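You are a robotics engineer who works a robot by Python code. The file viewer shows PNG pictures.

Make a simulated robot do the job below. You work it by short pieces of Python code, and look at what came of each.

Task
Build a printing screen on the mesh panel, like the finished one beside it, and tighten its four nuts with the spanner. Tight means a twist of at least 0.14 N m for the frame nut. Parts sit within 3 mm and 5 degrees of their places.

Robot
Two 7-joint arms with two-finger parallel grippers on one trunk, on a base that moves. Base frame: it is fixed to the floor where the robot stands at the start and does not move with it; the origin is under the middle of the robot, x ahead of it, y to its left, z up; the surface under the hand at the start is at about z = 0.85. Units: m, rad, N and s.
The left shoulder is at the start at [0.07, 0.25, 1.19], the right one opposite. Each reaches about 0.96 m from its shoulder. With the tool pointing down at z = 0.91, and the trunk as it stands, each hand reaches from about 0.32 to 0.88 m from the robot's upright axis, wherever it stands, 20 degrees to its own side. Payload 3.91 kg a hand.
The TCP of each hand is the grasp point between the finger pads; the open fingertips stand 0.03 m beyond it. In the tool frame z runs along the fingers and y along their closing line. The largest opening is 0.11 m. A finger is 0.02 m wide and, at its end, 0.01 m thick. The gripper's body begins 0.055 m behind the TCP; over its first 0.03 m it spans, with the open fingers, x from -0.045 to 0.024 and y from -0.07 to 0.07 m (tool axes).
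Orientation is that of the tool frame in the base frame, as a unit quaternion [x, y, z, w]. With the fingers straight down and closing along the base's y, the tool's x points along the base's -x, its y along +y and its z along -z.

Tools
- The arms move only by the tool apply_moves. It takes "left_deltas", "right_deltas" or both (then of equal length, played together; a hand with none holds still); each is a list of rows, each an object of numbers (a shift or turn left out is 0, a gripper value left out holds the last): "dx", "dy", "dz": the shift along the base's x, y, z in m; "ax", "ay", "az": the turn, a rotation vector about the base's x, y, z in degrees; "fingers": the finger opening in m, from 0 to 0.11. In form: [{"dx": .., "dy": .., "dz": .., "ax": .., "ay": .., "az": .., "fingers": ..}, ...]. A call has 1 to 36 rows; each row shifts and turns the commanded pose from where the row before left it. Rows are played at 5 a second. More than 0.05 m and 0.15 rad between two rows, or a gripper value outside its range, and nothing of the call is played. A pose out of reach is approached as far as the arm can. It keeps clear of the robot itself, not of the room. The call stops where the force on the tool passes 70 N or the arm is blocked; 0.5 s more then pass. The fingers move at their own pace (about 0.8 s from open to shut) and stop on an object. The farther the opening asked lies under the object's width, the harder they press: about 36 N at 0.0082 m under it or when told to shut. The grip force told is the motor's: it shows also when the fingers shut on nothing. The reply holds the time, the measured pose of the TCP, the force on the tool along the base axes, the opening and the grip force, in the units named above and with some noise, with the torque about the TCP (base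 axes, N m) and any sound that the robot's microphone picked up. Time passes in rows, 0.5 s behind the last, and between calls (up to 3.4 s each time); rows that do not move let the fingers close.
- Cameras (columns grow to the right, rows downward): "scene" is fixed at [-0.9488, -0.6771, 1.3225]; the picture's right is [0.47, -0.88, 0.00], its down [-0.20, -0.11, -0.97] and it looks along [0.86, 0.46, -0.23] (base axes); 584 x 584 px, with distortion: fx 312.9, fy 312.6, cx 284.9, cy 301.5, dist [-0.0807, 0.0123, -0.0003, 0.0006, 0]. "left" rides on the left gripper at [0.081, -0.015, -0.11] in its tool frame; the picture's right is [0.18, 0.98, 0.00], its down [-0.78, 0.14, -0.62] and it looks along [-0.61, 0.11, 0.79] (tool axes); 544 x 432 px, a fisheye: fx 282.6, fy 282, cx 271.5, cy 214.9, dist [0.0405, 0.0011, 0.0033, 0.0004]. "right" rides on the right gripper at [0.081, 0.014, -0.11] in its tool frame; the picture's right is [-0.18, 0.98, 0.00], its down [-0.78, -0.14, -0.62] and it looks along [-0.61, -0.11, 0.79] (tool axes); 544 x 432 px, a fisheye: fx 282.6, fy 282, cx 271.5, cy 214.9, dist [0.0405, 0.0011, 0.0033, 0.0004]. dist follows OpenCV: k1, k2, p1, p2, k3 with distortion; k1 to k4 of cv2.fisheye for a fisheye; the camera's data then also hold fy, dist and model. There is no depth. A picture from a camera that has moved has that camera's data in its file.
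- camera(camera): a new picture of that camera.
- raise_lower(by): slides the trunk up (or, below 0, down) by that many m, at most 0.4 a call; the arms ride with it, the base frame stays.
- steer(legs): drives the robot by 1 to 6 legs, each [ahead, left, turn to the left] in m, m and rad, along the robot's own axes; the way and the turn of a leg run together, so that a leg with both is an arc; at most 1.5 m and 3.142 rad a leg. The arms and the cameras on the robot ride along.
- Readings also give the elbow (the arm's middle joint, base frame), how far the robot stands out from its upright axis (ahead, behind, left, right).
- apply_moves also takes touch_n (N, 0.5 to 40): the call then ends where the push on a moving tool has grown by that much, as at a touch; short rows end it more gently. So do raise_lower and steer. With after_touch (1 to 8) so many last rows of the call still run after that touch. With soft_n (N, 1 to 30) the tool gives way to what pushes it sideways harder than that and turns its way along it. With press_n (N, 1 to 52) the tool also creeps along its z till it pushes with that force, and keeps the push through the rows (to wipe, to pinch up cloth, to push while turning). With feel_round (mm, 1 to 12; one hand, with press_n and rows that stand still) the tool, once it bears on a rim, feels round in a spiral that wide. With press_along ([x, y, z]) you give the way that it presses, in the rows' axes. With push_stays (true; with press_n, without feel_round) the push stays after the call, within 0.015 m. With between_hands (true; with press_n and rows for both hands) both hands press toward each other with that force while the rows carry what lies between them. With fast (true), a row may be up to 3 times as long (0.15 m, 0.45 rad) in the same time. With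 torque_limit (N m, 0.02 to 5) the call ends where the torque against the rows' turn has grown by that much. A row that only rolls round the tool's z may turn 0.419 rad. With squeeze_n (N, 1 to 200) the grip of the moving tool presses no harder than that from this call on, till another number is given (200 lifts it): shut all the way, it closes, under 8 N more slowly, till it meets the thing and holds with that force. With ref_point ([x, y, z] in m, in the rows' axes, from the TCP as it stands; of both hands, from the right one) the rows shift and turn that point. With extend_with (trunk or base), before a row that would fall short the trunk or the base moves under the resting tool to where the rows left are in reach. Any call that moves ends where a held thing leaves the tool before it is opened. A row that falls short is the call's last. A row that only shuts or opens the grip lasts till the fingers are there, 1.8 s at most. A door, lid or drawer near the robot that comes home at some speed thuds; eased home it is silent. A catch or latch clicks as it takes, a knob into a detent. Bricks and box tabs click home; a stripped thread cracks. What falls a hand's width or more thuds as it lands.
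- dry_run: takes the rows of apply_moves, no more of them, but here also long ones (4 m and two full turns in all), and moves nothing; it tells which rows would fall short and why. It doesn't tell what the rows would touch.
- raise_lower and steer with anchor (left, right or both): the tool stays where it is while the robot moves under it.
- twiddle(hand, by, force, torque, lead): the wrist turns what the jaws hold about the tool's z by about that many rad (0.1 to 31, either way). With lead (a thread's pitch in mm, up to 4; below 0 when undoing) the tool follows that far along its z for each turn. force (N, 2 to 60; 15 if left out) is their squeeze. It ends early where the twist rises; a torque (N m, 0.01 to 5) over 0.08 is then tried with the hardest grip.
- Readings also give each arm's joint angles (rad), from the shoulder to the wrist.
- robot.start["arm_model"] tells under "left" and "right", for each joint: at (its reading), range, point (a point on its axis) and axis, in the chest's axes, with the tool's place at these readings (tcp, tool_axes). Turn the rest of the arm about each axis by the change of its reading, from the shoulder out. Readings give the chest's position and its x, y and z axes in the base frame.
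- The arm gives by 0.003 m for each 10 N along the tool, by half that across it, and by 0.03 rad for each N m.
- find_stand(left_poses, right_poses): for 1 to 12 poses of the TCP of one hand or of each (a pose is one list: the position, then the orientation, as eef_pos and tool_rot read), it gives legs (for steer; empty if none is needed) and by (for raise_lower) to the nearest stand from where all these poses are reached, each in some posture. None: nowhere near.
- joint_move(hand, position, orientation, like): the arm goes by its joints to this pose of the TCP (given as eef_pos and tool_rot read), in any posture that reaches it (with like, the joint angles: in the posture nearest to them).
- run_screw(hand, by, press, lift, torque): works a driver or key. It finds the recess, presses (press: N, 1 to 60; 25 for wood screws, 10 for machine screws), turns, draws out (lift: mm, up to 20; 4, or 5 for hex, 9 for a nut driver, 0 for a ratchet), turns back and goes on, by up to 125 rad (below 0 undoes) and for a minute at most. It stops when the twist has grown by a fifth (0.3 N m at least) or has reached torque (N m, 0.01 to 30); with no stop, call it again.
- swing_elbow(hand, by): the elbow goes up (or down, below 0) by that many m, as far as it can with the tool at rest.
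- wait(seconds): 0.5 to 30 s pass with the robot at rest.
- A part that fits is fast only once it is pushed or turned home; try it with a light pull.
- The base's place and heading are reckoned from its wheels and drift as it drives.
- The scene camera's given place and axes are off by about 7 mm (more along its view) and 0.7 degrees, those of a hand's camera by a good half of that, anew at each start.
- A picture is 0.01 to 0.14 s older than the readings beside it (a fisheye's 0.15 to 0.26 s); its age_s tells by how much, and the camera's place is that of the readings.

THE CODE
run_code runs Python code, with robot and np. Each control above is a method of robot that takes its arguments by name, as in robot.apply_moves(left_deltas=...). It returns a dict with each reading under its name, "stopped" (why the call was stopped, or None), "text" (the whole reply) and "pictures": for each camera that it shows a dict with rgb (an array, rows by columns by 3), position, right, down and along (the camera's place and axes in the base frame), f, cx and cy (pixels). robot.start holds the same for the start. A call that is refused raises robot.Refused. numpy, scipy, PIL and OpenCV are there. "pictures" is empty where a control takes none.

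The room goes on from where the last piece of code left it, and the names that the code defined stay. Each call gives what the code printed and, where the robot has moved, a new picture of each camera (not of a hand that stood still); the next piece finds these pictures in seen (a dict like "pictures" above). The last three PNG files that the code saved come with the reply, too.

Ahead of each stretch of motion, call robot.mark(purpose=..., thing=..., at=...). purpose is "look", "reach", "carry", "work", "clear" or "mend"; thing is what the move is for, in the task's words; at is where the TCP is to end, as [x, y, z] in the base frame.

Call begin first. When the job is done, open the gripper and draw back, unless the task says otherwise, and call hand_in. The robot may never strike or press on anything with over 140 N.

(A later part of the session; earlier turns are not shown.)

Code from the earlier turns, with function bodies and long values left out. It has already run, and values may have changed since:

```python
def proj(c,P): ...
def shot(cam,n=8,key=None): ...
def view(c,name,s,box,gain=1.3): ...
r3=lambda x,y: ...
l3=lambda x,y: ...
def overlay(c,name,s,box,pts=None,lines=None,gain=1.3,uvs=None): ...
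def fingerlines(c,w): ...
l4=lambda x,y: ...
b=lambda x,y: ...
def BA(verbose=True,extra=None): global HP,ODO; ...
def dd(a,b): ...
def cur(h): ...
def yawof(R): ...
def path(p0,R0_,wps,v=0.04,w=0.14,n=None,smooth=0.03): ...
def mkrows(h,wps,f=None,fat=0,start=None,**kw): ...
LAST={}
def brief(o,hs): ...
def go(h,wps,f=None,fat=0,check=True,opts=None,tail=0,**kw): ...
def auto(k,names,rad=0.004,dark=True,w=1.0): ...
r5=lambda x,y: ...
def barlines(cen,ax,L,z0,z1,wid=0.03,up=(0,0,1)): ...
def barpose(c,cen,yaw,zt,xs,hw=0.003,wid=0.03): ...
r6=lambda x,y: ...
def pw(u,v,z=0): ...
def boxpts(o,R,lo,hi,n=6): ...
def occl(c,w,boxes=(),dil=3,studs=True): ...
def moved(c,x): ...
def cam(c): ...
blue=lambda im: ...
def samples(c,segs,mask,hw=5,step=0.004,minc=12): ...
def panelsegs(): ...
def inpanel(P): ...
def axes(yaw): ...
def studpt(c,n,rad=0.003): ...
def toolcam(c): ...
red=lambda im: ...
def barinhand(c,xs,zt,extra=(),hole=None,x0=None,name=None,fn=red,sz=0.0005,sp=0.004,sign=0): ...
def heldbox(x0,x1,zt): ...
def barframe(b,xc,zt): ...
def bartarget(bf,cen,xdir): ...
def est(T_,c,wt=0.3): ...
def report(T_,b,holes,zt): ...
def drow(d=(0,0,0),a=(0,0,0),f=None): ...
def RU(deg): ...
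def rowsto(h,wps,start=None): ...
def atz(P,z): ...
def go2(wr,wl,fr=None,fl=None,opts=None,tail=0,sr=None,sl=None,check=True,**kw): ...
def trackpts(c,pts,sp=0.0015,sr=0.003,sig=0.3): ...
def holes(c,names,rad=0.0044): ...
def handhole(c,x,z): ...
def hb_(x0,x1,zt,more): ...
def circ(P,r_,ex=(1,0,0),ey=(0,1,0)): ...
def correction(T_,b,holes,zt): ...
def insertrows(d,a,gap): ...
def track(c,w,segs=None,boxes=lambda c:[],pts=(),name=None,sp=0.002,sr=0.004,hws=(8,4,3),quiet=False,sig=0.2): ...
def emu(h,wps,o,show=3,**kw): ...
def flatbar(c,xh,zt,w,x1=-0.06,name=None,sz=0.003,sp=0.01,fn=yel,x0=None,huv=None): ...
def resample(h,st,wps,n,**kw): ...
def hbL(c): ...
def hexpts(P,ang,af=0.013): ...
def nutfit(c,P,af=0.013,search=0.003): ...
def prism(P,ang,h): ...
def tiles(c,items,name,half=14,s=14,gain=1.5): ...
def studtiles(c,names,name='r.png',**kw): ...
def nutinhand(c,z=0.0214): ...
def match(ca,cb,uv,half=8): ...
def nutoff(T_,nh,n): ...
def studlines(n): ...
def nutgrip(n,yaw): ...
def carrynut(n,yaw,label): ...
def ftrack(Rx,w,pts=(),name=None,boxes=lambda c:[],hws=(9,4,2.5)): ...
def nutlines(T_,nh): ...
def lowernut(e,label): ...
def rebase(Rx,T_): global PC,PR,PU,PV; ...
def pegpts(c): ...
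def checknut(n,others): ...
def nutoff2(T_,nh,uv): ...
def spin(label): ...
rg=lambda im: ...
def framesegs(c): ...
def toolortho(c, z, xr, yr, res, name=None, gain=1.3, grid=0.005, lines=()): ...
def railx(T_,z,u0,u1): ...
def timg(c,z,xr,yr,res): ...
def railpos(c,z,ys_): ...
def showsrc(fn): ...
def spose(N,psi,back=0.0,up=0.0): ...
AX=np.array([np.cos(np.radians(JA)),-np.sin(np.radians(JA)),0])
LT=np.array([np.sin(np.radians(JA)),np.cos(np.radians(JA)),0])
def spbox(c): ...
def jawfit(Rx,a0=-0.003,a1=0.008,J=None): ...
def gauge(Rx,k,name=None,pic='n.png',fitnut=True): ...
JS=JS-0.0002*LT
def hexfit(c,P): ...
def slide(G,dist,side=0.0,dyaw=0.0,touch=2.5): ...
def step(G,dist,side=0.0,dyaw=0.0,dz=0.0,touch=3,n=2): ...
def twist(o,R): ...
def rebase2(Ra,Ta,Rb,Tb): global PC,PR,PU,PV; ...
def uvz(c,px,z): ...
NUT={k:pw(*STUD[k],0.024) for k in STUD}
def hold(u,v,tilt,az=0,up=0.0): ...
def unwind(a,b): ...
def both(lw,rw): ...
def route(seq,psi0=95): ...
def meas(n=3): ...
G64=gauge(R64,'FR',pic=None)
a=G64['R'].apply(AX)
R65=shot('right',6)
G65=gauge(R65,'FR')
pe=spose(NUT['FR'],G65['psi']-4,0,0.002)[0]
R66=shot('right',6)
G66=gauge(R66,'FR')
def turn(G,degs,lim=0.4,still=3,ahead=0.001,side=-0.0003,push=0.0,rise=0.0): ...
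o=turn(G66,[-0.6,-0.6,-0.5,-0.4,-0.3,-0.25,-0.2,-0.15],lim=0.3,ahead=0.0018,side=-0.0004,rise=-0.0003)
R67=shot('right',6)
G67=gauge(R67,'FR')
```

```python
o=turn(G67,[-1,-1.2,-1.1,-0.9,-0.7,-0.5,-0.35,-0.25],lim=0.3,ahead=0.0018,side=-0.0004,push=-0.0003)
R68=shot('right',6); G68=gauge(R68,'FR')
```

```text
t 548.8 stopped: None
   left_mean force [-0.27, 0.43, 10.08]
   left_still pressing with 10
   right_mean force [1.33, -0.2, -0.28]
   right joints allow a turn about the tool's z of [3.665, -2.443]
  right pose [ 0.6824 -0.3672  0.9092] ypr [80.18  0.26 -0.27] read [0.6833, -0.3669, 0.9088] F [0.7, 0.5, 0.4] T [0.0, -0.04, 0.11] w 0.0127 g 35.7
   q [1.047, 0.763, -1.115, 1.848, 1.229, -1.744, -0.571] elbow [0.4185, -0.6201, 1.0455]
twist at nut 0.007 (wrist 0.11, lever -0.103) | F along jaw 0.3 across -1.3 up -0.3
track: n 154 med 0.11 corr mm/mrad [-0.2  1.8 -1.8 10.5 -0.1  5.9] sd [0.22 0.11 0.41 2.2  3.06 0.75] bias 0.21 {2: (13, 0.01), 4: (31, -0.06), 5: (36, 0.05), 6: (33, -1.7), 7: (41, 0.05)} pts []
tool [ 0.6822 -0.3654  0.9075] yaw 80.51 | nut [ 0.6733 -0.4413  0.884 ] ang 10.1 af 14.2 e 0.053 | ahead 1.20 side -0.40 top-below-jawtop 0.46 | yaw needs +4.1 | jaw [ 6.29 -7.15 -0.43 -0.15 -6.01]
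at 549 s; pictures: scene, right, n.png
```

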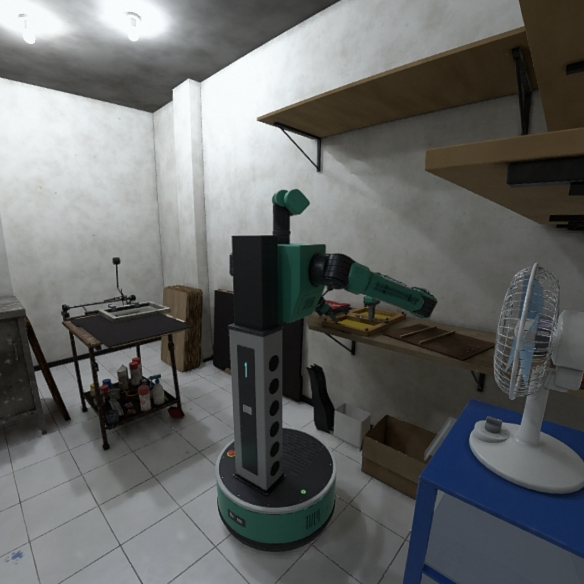

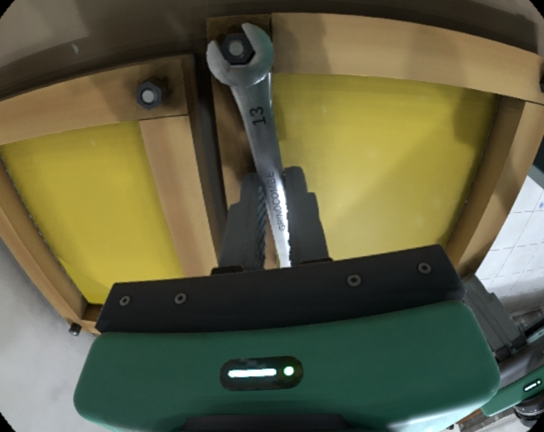

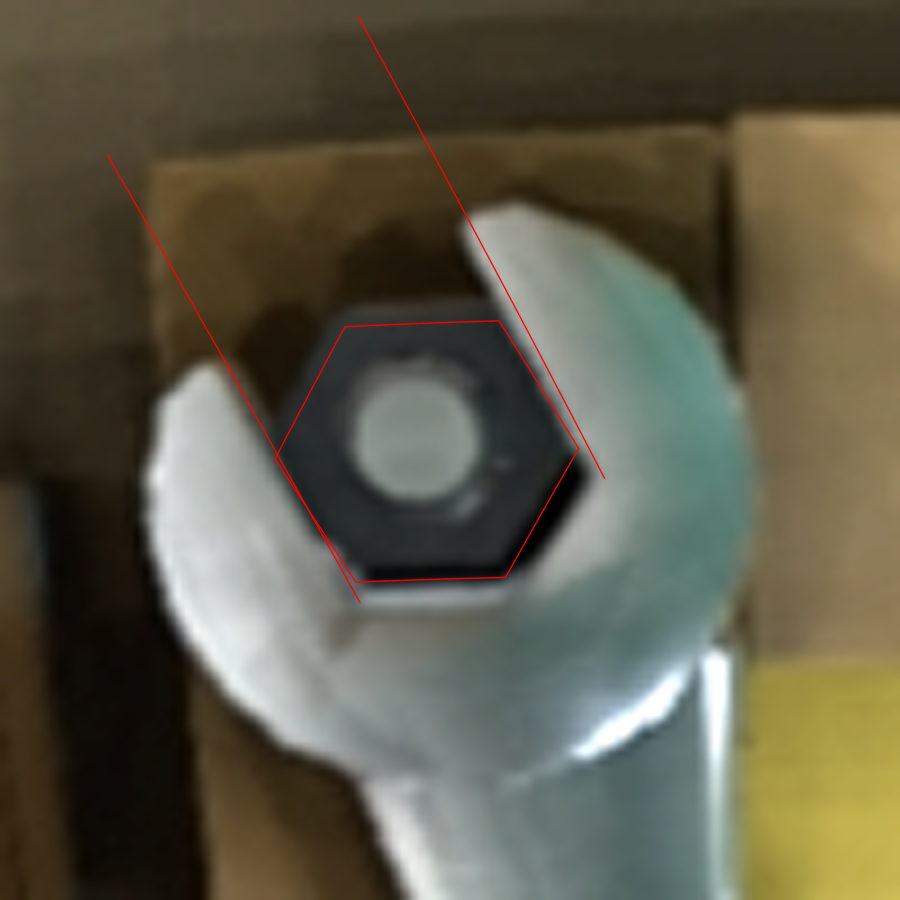

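```python
def turn(G,degs,lim=0.4,still=3,ahead=0.001,side=-0.0003,push=0.0,rise=0.0,tilt=0.0):
    R=G['R']; rp=R.apply(JS+ahead*AX+side*LT); a=R.apply(AX); a[2]=0; k=np.cross([0,0,1],a)
    rows=[drow((a*push+[0,0,rise])*(i<2)/2,np.array([0,0,d])+k*tilt*(i<2)/2) for i,d in enumerate(degs)]+[drow() for i in range(still)]
    o=robot.apply_moves(right_deltas=rows,ref_point=[float(x) for x in rp],**({'torque_limit':lim} if lim else {})); brief(o,['right'])
    twist(o,cur('right')[1]); return o
G=dict(R=cur('right')[1])
pe=spose(NUT['FR'],G68['psi']-8,0,0.004)[0]
robot.mark(purpose='work',thing='tighten the far-right nut with the spanner',at=[float(x) for x in pe])
o=turn(G,[-1,-1.2,-1.4,-1.4,-1.2,-0.9,-0.6,-0.3],lim=0.1,ahead=0.0016,side=-0.0004,tilt=1.8,rise=-0.0003)
R69=shot('right',6); G69=gauge(R69,'FR')
```

```text
t 551.2 stopped: stopped in row 8 (right hand): the torque grew by the amount asked; the commanded pose is now the measured one
   left_still pressing with 10
   right joints allow a turn about the tool's z of [3.491, -2.443]
   stopped in row 8 (right hand) the torque grew by the amount asked; the commanded pose is now the measured one
  right pose [ 0.693  -0.3699  0.9105] ypr [72.52  0.36  1.44] read [0.6928, -0.3694, 0.9102] F [0.6, 0.4, -0.3] T [-0.02, 0.01, 0.0] w 0.0127 g 35.8
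   q [1.042, 0.752, -1.089, 1.812, 1.243, -1.737, -0.473] elbow [0.4201, -0.6185, 1.0447]
twist at nut -0.036 (wrist 0.00, lever -0.036) | F along jaw -0.4 across -0.6 up -0.3
track: n 128 med 0.12 corr mm/mrad [-0.5  2.  -2.5 10.4 10.6 10.5] sd [0.22 0.11 0.42 1.68 2.85 0.9 ] bias 0.78 {2: (10, 0.0), 4: (36, -0.13), 5: (37, 0.03), 6: (30, -0.25), 7: (15, 0.71)} pts []
tool [ 0.6926 -0.3679  0.908 ] yaw 73.11 | nut [ 0.6737 -0.4415  0.884 ] ang 4.9 af 14.0 e 0.050 | ahead 1.32 side -0.44 top-below-jawtop -0.88 | yaw needs +6.3 | jaw [ 6.2  -7.2  -0.5  -0.32 -6.04]
at 551 s; pictures: scene, right, n.png
```

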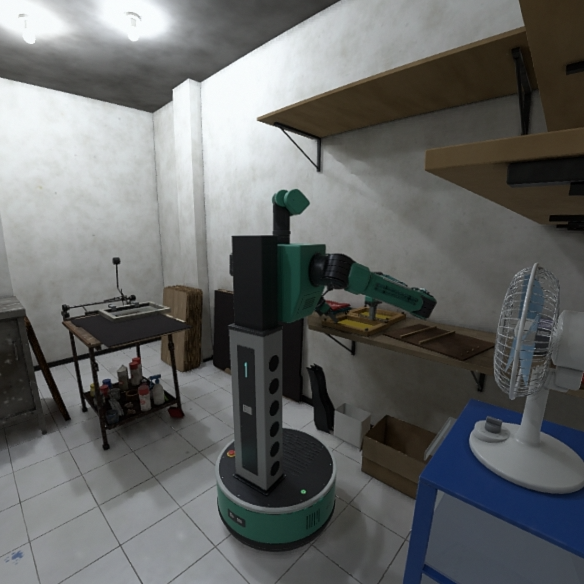

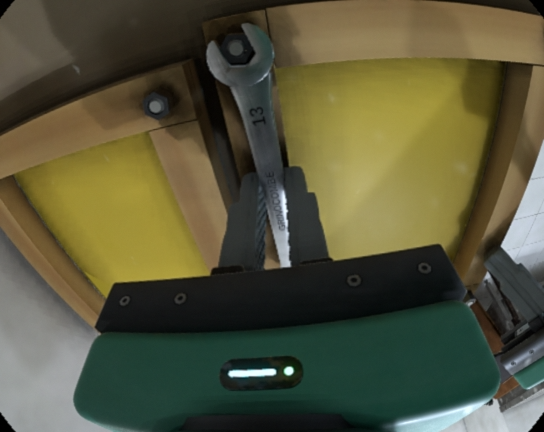

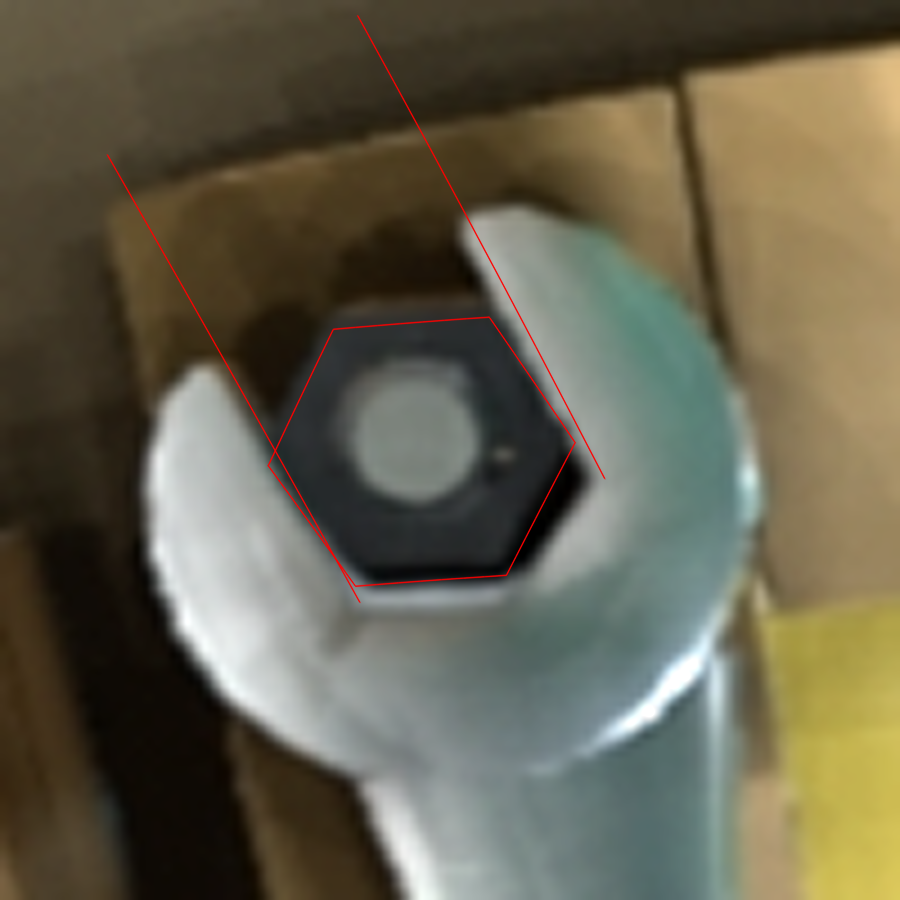

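```python
G=dict(R=cur('right')[1])
o=turn(G,[-0.8,-1.1,-1.0,-0.8,-0.6,-0.4,-0.3],lim=0.3,ahead=0.0016,side=-0.0005)
R70=shot('right',6); view(R70,'n.png',9,(190,0,290,100),gain=1.8); print(jawfit(R70))
```

```text
t 553.7 stopped: None
   left_mean force [-0.24, 0.18, 10.25]
   left_still pressing with 10
   right_mean force [0.92, -0.62, -0.39]
   right joints allow a turn about the tool's z of [3.491, -2.618]
  right pose [ 0.6985 -0.3721  0.9115] ypr [67.83  0.09  1.27] read [0.6986, -0.3723, 0.9102] F [0.6, -0.5, 0.3] T [-0.01, -0.01, 0.13] w 0.0127 g 36.1
   q [1.04, 0.744, -1.082, 1.794, 1.232, -1.738, -0.405] elbow [0.4214, -0.616, 1.0436]
twist at nut 0.049 (wrist 0.13, lever -0.081) | F along jaw 0.5 across -1.0 up -0.4
[ 6.2  -7.25 -0.52 -0.89 -5.9 ]
at 554 s; pictures: scene, right, n.png
```

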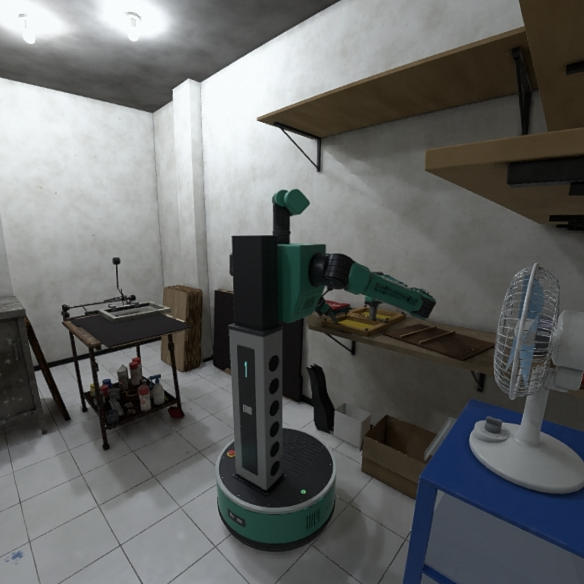

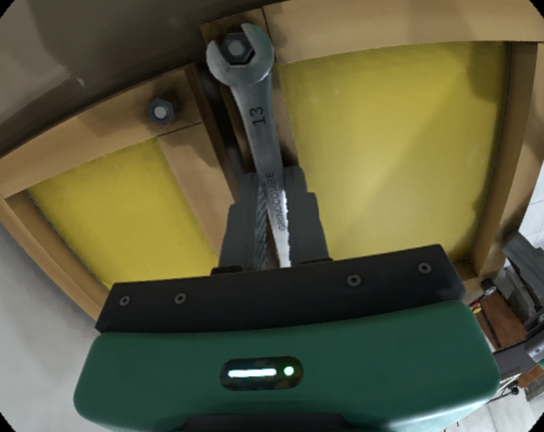

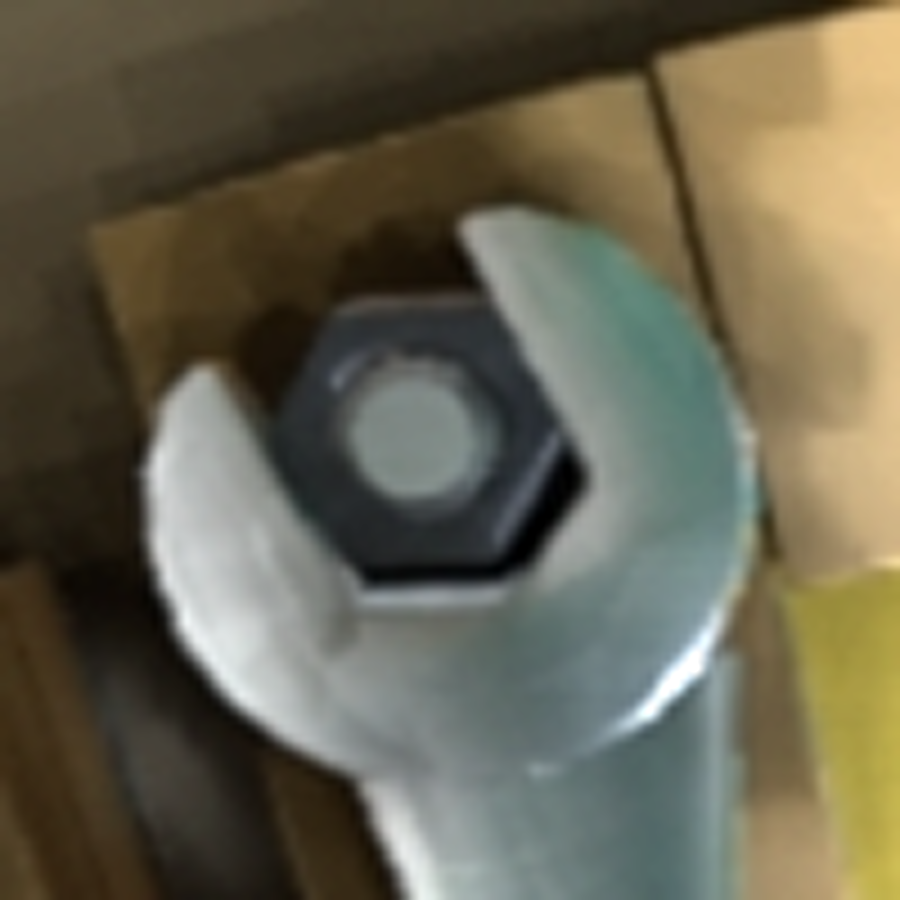

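```python
E10=[-1.2,-2,-2,-1.8,-1.4,-0.9,-0.45,-0.25]
def twist(o,R):
    r_=-R.apply(JS+0.0012*AX); F=np.array(o.get('right_mean force',o['right_contact_force'])); T_=np.array(o['right_torque'])
    tau=T_[2]+r_[0]*F[1]-r_[1]*F[0]; LAST['tau']=tau
    print('twist at nut %.3f (wrist %.2f, lever %.3f) | F along jaw %.1f across %.1f up %.1f'%(tau,T_[2],tau-T_[2],F@R.apply(AX),F@R.apply(LT),F[2])); return tau
pe=spose(NUT['FR'],48,0,0.004)[0]
robot.mark(purpose='work',thing='tighten the far-right nut with the spanner',at=[float(x) for x in pe])
for i in range(2):
    o=turn(dict(R=cur('right')[1]),E10,lim=0.25,ahead=0.0014,side=-0.0005)
    if o['stopped'] or LAST['tau']>0.09: break
R71=shot('right',6); view(R71,'n.png',9,(190,0,290,100),gain=1.8); print(jawfit(R71))
```

```text
t 556.4 stopped: None
   left_mean force [-0.51, 1.21, 10.35]
   left_still pressing with 10
   right_mean force [1.91, -1.73, -2.47]
   right joints allow a turn about the tool's z of [3.316, -2.793]
  right pose [ 0.7117 -0.3773  0.9115] ypr [58.04 -0.19  1.62] read [0.7112, -0.3771, 0.9103] F [1.3, -1.4, -2.3] T [0.06, -0.11, 0.2] w 0.0127 g 36.1
   q [1.037, 0.73, -1.061, 1.754, 1.222, -1.742, -0.269] elbow [0.4261, -0.6118, 1.0361]
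twist at nut 0.009 (wrist 0.20, lever -0.191) | F along jaw 1.2 across -2.3 up -2.5
t 558.7 stopped: None
   left_mean force [-0.54, 0.69, 10.31]
   left_still pressing with 10
   right_mean force [-0.19, -1.34, 0.0]
   right joints allow a turn about the tool's z of [3.142, -2.793]
  right pose [ 0.7217 -0.3842  0.9106] ypr [48.05 -0.35  1.31] read [0.7222, -0.3852, 0.9106] F [-0.2, -1.3, -0.4] T [-0.04, -0.04, 0.17] w 0.0127 g 36.1
   q [1.033, 0.719, -1.042, 1.714, 1.206, -1.747, -0.129] elbow [0.4267, -0.6127, 1.0361]
twist at nut 0.116 (wrist 0.17, lever -0.054) | F along jaw 1.3 across -0.4 up 0.0
[ 5.99 -7.48 -0.75  0.12 -5.4 ]
at 559 s; pictures: scene, right, n.png
```

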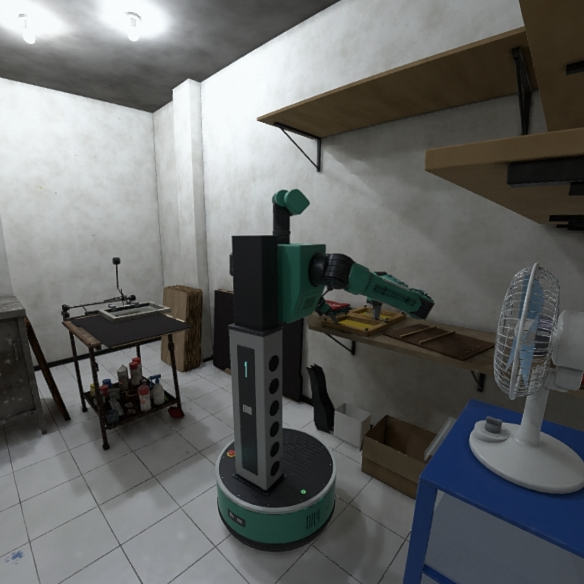

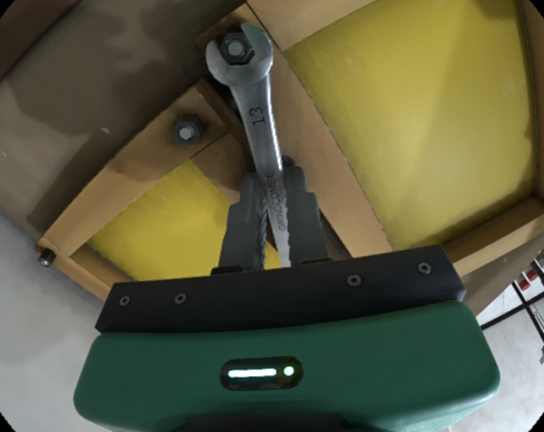

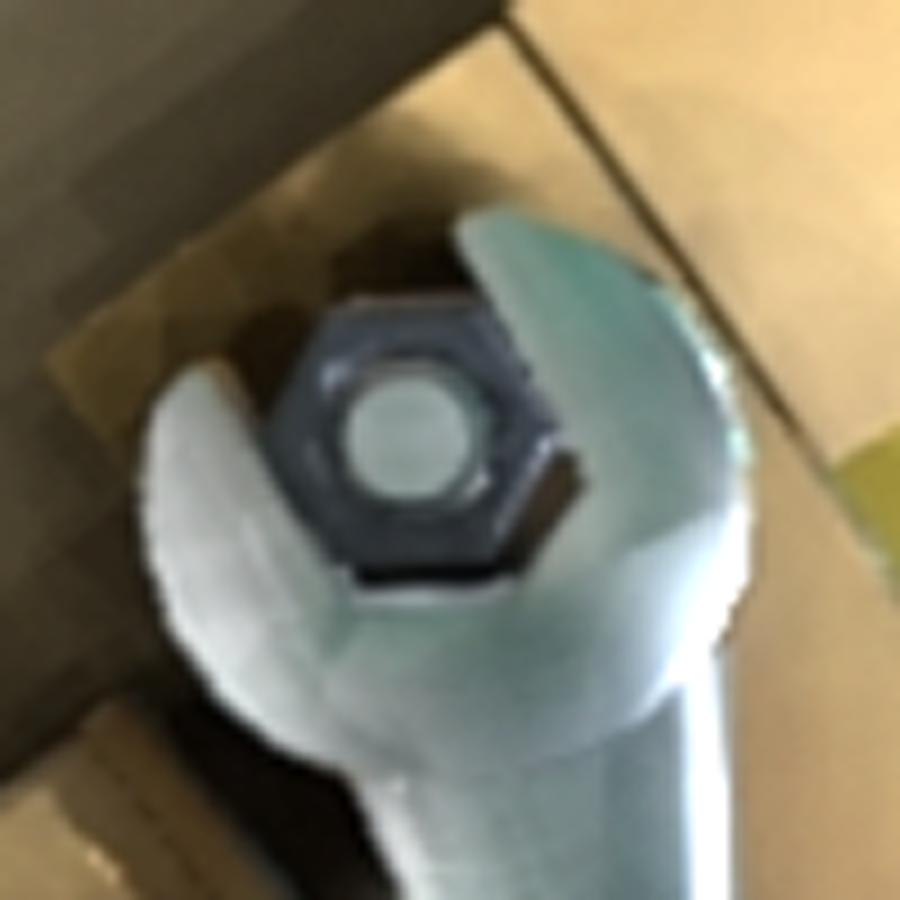

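```python
E6=[-0.9,-1.4,-1.3,-1.0,-0.7,-0.45,-0.25]
o=turn(dict(R=cur('right')[1]),E6,lim=0.35,ahead=0.0014,side=-0.0007)
R72=shot('right',6); view(R72,'n.png',9,(190,0,290,100),gain=1.5); print(jawfit(R72))
```

```text
t 560.8 stopped: None
   left_mean force [-0.98, 0.82, 10.06]
   left_still pressing with 10
   right_mean force [1.29, -1.06, 0.06]
   right joints allow a turn about the tool's z of [3.142, -2.967]
  right pose [ 0.7273 -0.3906  0.9116] ypr [42.08 -0.46  1.17] read [0.7279, -0.3911, 0.9093] F [2.8, -1.5, -0.3] T [-0.01, -0.06, 0.26] w 0.0127 g 36.1
   q [1.031, 0.714, -1.03, 1.693, 1.196, -1.751, -0.047] elbow [0.4278, -0.61, 1.0366]
twist at nut 0.134 (wrist 0.26, lever -0.126) | F along jaw 0.2 across -1.7 up 0.1
[ 5.99 -7.39 -0.7  -0.1  -3.02]
at 561 s; pictures: scene, right, n.png
```

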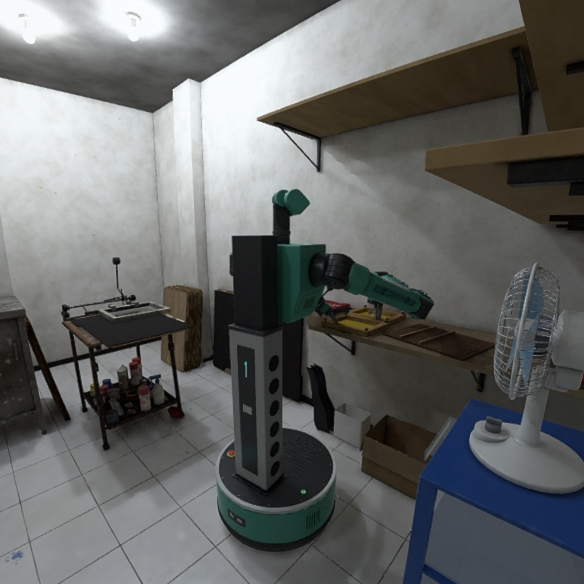

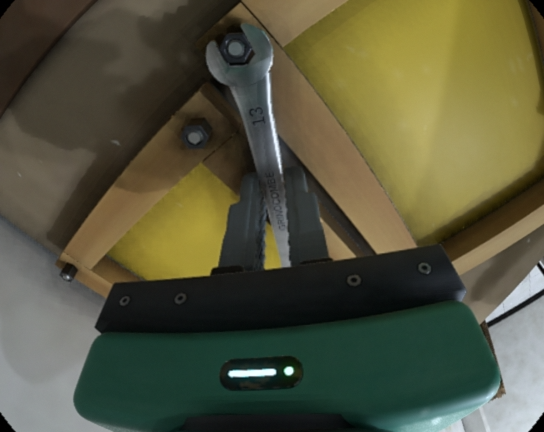

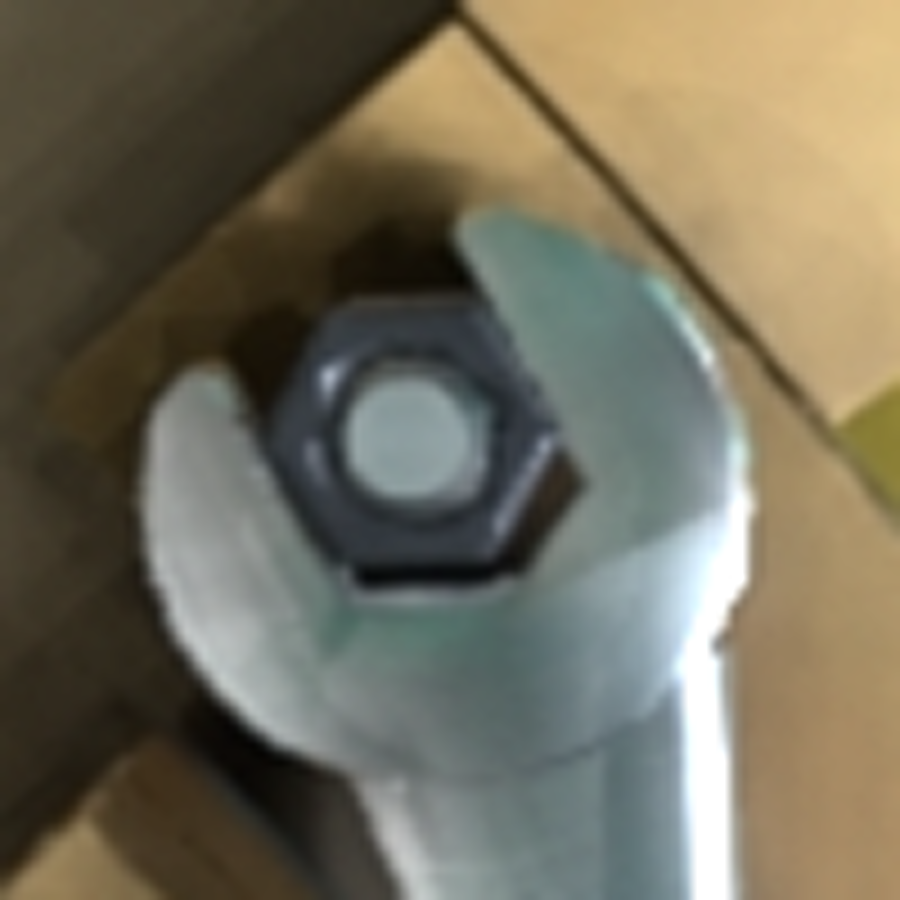

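```python
def meas(n=3,verbose=True):
    Fs=[];Ts=[];Ls=[];R=cur('right')[1]; r_=-R.apply(JS+0.0012*AX); ts=[]
    for i in range(n):
        o=robot.wait(seconds=0.5); F=np.array(o['right_mean force']); T_=np.array(o['right_torque']); Fs.append(F); Ts.append(T_); Ls.append(o['left_mean force'])
        ts.append(T_[2]+r_[0]*F[1]-r_[1]*F[0])
        if verbose: print(F,o['right_contact_force'],T_,round(ts[-1],3))
    F=np.mean(Fs,0); T_=np.mean(Ts,0); print('F',np.round(F,2),'T',np.round(T_,3),'left F',np.round(np.mean(Ls,0),2))
    return twist({'right_mean force':F,'right_contact_force':F,'right_torque':T_},R)
meas(4)
```

```text
[ 1.74 -0.88 -0.54] [0.9, -1.3, -1.4] [-0.02 -0.02  0.27] 0.129
[ 1.81 -1.07 -0.23] [2.2, -1.4, -0.1] [-0.07 -0.02  0.28] 0.125
[ 1.4  -0.97  0.11] [1.6, -1.7, -0.4] [ 0.   -0.02  0.28] 0.153
[ 2.04 -1.06 -0.59] [2.3, -0.8, -1.0] [-0.05 -0.03  0.26] 0.093
F [ 1.75 -1.   -0.31] T [-0.035 -0.022  0.272] left F [-0.79  0.56 10.09]
twist at nut 0.125 (wrist 0.27, lever -0.147) | F along jaw -0.1 across -2.0 up -0.3
at 563 s; pictures: scene
```

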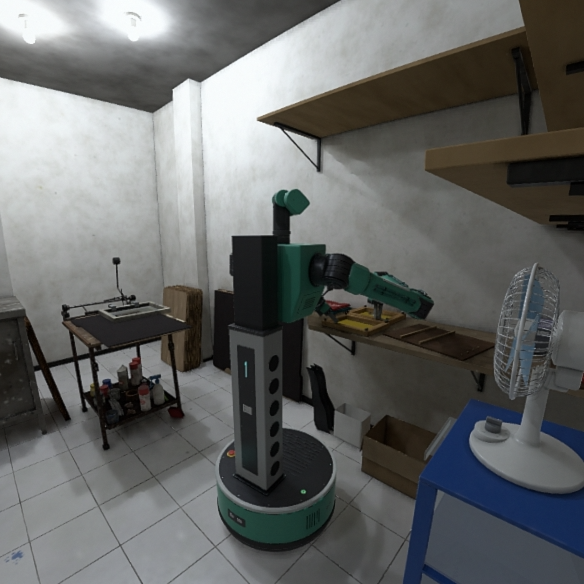

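```python
def turn(degs,lim=0.35,still=4,ahead=0.0014,side=-0.0007,push=0.0,rise=0.0,tilt=0.0,lat=0.0):
    R=cur('right')[1]; rp=R.apply(JS+ahead*AX+side*LT); a=R.apply(AX); a[2]=0; k=np.cross([0,0,1],a); l=R.apply(LT); l[2]=0
    rows=[drow((a*push+l*lat+[0,0,rise])*(i<3)/3,np.array([0,0,d])+k*tilt*(i<3)/3) for i,d in enumerate(degs)]+[drow() for i in range(still)]
    o=robot.apply_moves(right_deltas=rows,ref_point=[float(x) for x in rp],**({'torque_limit':lim} if lim else {})); brief(o,['right'])
    twist(o,cur('right')[1]); return o
o=turn(E10,lat=-0.0008)
if not o['stopped']: meas(2)
R73=shot('right',6); view(R73,'n.png',5,(150,0,330,200),gain=1.5); print(jawfit(R73))
```

```text
t 565.3 stopped: None
   left_mean force [-0.44, 0.55, 9.89]
   left_still pressing with 10
   right_mean force [0.36, -0.85, -0.18]
   right joints allow a turn about the tool's z of [2.967, -3.142]
  right pose [ 0.7363 -0.4023  0.9124] ypr [31.73 -0.56  1.02] read [0.7356, -0.3999, 0.9104] F [1.4, -0.9, -0.1] T [-0.06, -0.01, 0.23] w 0.0127 g 36.0
   q [1.026, 0.709, -1.007, 1.656, 1.182, -1.756, 0.093] elbow [0.4282, -0.6056, 1.0322]
twist at nut 0.161 (wrist 0.23, lever -0.069) | F along jaw 0.4 across -0.8 up -0.2
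[ 0.94 -1.84 -0.09] [0.3, -1.5, 0.0] [-0.08  0.02  0.22] 0.064
[ 1.2  -1.37 -0.52] [0.4, -1.9, -0.7] [-0.07 -0.02  0.25] 0.112
F [ 1.07 -1.6  -0.3 ] T [-0.075  0.     0.235] left F [-0.57  0.41 10.26]
twist at nut 0.088 (wrist 0.23, lever -0.147) | F along jaw 0.5 across -1.9 up -0.3
[ 5.92 -7.53 -0.81 -0.58 -5.6 ]
at 566 s; pictures: scene, right, n.png
```

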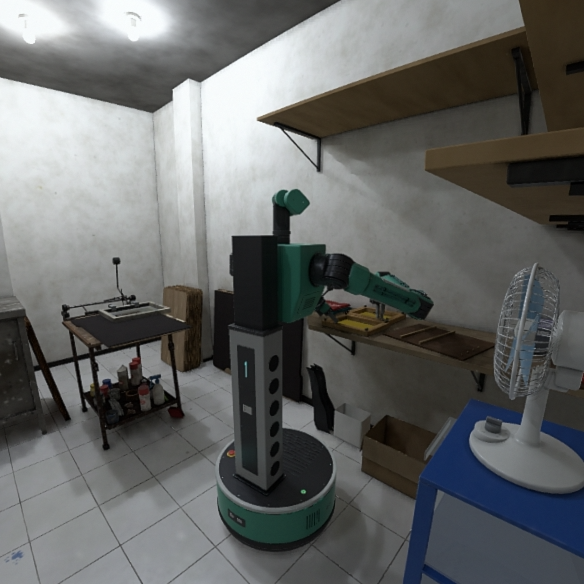

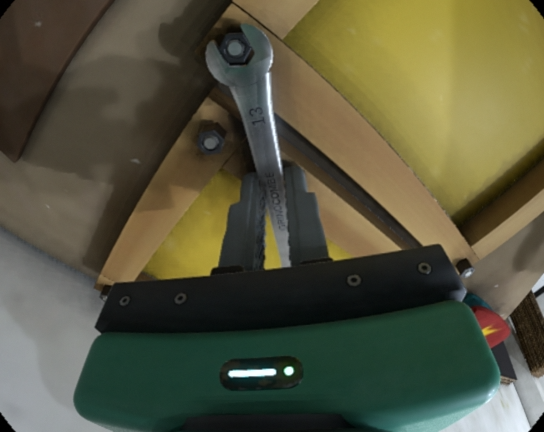

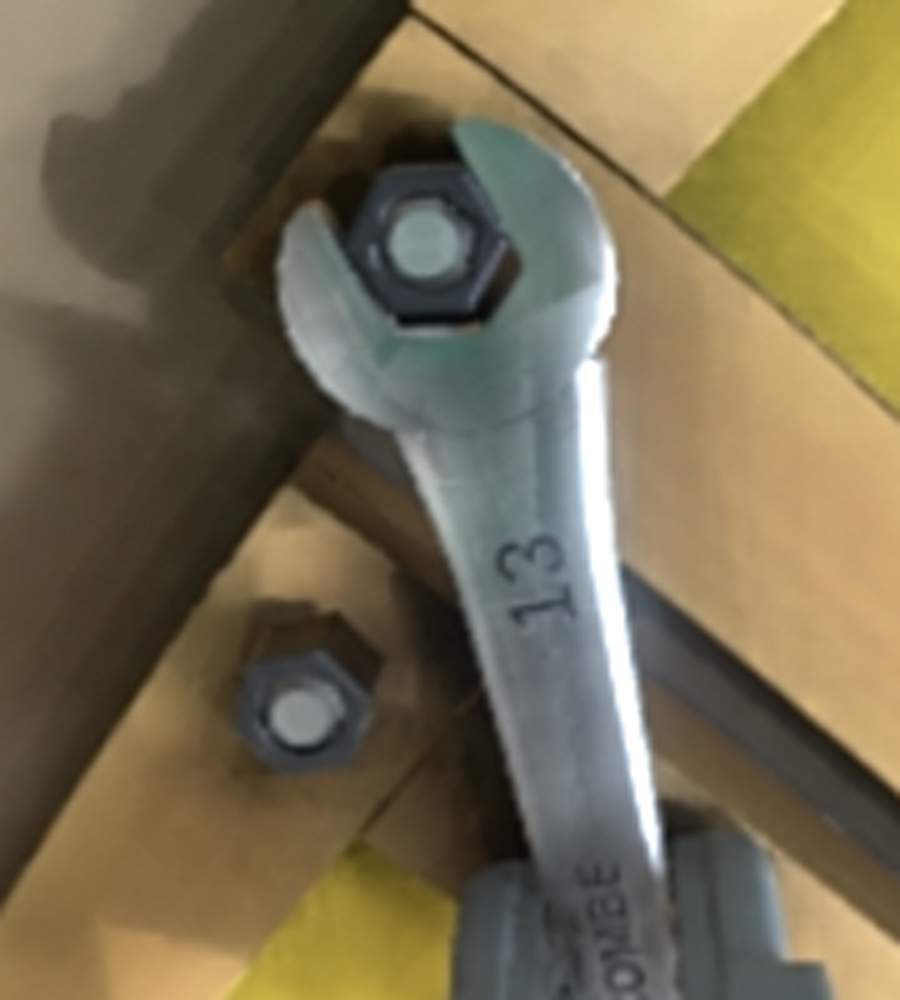

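```python
L23=shot('left',4); TL=ftrack(L23,0.0); p,R=est(TL,L23); print('tips in panel',inpanel(p+R.apply([-0.007,0,0.031])))
for i in range(3):
    o=turn([-0.2,-0.2],still=4,lat=-0.0003)
    if o['stopped']: break
```

```text
track: n 208 med 0.11 corr mm/mrad [-1.4  0.7 -1.1  4.8  1.6  9.6] sd [0.1  0.16 0.34 2.   1.86 0.62] bias 0.04 {0: (4, -0.5), 1: (33, -0.08), 3: (47, -0.06), 4: (44, 0.06), 5: (19, 0.1), 6: (41, 0.15), 7: (20, 0.03)} pts []
tips in panel [-0.0956  0.0539  0.0283]
t 567.6 stopped: None
   left_mean force [-0.04, 0.84, 10.0]
   left_still pressing with 10
   right_mean force [-2.48, -2.17, -0.17]
   right joints allow a turn about the tool's z of [2.967, -3.142]
  right pose [ 0.7366 -0.4009  0.911 ] ypr [31.85 -0.43  1.01] read [0.7357, -0.3998, 0.9102] F [-2.5, -1.8, -1.0] T [-0.08, 0.03, 0.2] w 0.0127 g 36.2
   q [1.028, 0.707, -1.009, 1.653, 1.18, -1.758, 0.093] elbow [0.4306, -0.6058, 1.0341]
twist at nut 0.170 (wrist 0.20, lever -0.030) | F along jaw 3.3 across 0.4 up -0.2
t 568.9 stopped: None
   left_mean force [-0.36, 1.17, 9.87]
   left_still pressing with 10
   right_mean force [-1.79, -3.13, -0.94]
   right joints allow a turn about the tool's z of [2.967, -3.142]
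  right pose [ 0.7356 -0.4019  0.9106] ypr [31.3  -0.69  1.11] read [0.736, -0.4004, 0.9106] F [-3.2, -3.1, -0.6] T [-0.12, 0.06, 0.37] w 0.0127 g 36.4
   q [1.026, 0.709, -1.007, 1.656, 1.18, -1.754, 0.099] elbow [0.4292, -0.6075, 1.034]
twist at nut 0.247 (wrist 0.37, lever -0.123) | F along jaw 3.5 across -0.8 up -0.9
t 570.2 stopped: None
   left_mean force [0.0, 0.7, 10.31]
   left_still pressing with 10
   right_mean force [-2.68, -1.84, -0.16]
   right joints allow a turn about the tool's z of [2.967, -3.142]
  right pose [ 0.7385 -0.4021  0.9108] ypr [30.73 -0.45  1.07] read [0.7376, -0.4022, 0.9104] F [-2.5, -2.2, -0.1] T [-0.08, 0.05, 0.18] w 0.0127 g 36.2
   q [1.026, 0.707, -1.005, 1.651, 1.18, -1.758, 0.106] elbow [0.4325, -0.6104, 1.0336]
twist at nut 0.174 (wrist 0.18, lever -0.006) | F along jaw 3.2 across 0.7 up -0.2
at 570 s; pictures: scene
```

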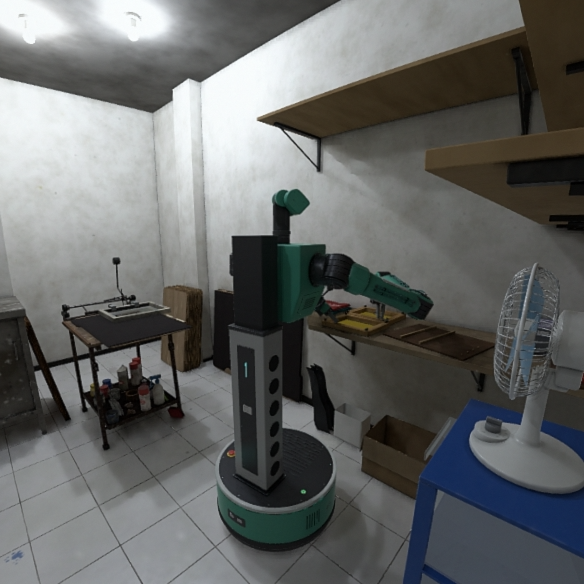

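```python
o=turn([-0.8,-1.1,-1.0,-0.7,-0.4,-0.2,-0.15,-0.15,-0.15,-0.15],lim=0.4,still=4,lat=-0.0005,push=0.0005)
if not o['stopped']: o=turn([-0.15,-0.15],still=4,lat=-0.0003)
R74=shot('right',6); view(R74,'n.png',5,(150,0,330,200),gain=1.5); print(jawfit(R74))
```

```text
t 573.1 stopped: None
   left_mean force [-0.33, 0.05, 9.82]
   left_still pressing with 10
   right_mean force [-2.33, 1.58, -0.64]
   right joints allow a turn about the tool's z of [2.967, -3.142]
  right pose [ 0.7419 -0.409   0.9101] ypr [25.69 -0.79  1.26] read [0.7415, -0.408, 0.9103] F [-1.3, 1.2, -0.9] T [-0.02, 0.04, 0.05] w 0.0127 g 36.4
   q [1.021, 0.709, -0.991, 1.635, 1.175, -1.756, 0.173] elbow [0.4284, -0.6067, 1.0322]
twist at nut 0.239 (wrist 0.05, lever 0.189) | F along jaw 0.7 across 2.7 up -0.6
t 574.4 stopped: None
   left_mean force [0.17, 0.07, 9.76]
   left_still pressing with 10
   right_mean force [-2.17, 1.37, -0.63]
   right joints allow a turn about the tool's z of [2.967, -3.142]
  right pose [ 0.7412 -0.4086  0.9107] ypr [25.35 -0.79  1.24] read [0.7417, -0.4084, 0.9103] F [-2.9, 0.8, -0.5] T [-0.01, -0.03, 0.07] w 0.0127 g 36.6
   q [1.021, 0.709, -0.99, 1.634, 1.175, -1.756, 0.176] elbow [0.4284, -0.6067, 1.0322]
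twist at nut 0.239 (wrist 0.07, lever 0.169) | F along jaw 0.8 across 2.5 up -0.6
[ 6.05 -7.29 -0.62  0.04 -4.76]
at 574 s; pictures: scene, right, n.png
```

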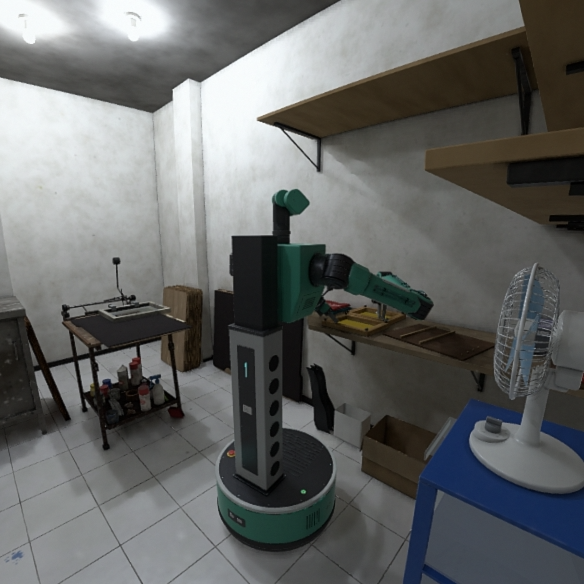

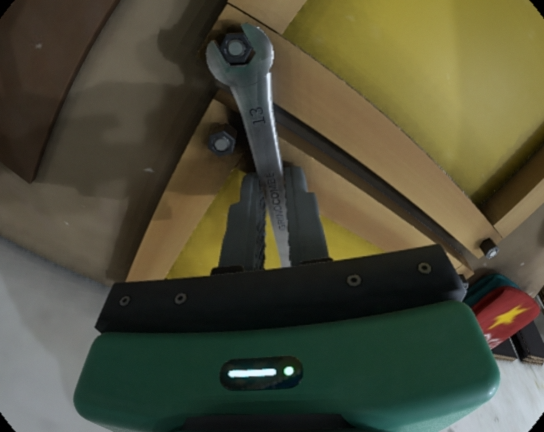

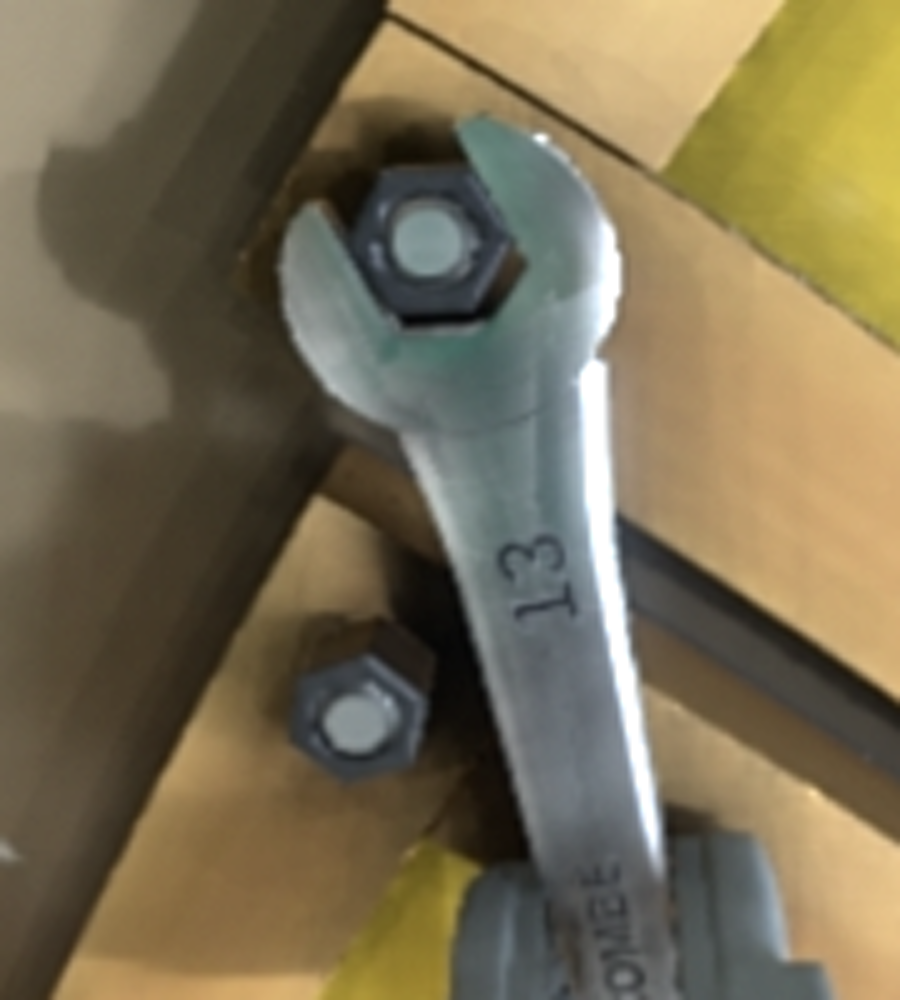

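```python
R74=shot('right',12); L24=shot('left',12)
view(R74,'r.png',8,(440,230,544,370),gain=1.6)
view(L24,'l.png',8,(0,0,110,130),gain=2.0)
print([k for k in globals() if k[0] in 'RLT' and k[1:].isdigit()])
best=[]
for k in [k for k in list(globals()) if k[0] in 'RL' and k[1:].isdigit()]:
    c=globals()[k]
    if isinstance(c,dict) and 'rgb' in c:
        try:
            uv=proj(cam(c),pw(0.12,0.22,0.02))[0]
            if 15<uv[0]<530 and 15<uv[1]<240: best.append((k,np.round(uv),np.round(np.linalg.norm(c['position']-pw(0.12,0.22,0.02)),2)))
        except Exception as e: pass
print(best)
```

```text
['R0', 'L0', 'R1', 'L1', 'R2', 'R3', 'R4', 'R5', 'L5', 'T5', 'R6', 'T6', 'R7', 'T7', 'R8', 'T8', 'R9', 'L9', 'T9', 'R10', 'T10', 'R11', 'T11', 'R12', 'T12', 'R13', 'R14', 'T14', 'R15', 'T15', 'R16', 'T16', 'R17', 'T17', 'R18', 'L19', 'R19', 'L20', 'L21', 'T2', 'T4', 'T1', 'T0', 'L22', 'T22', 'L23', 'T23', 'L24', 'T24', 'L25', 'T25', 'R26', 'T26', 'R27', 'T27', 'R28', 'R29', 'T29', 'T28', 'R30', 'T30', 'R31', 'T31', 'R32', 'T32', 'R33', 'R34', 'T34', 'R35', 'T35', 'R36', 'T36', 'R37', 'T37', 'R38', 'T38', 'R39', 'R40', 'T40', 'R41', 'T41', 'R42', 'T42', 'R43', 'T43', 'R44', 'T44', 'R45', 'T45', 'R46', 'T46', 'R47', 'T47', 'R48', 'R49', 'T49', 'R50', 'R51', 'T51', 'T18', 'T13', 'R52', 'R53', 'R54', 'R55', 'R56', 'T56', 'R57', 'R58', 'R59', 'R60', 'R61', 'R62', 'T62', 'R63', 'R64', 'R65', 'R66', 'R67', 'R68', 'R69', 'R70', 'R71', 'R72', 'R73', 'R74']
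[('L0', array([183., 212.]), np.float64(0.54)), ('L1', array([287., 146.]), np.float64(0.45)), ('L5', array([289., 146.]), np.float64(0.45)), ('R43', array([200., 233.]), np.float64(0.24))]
at 574 s; pictures: r.png, l.png
```

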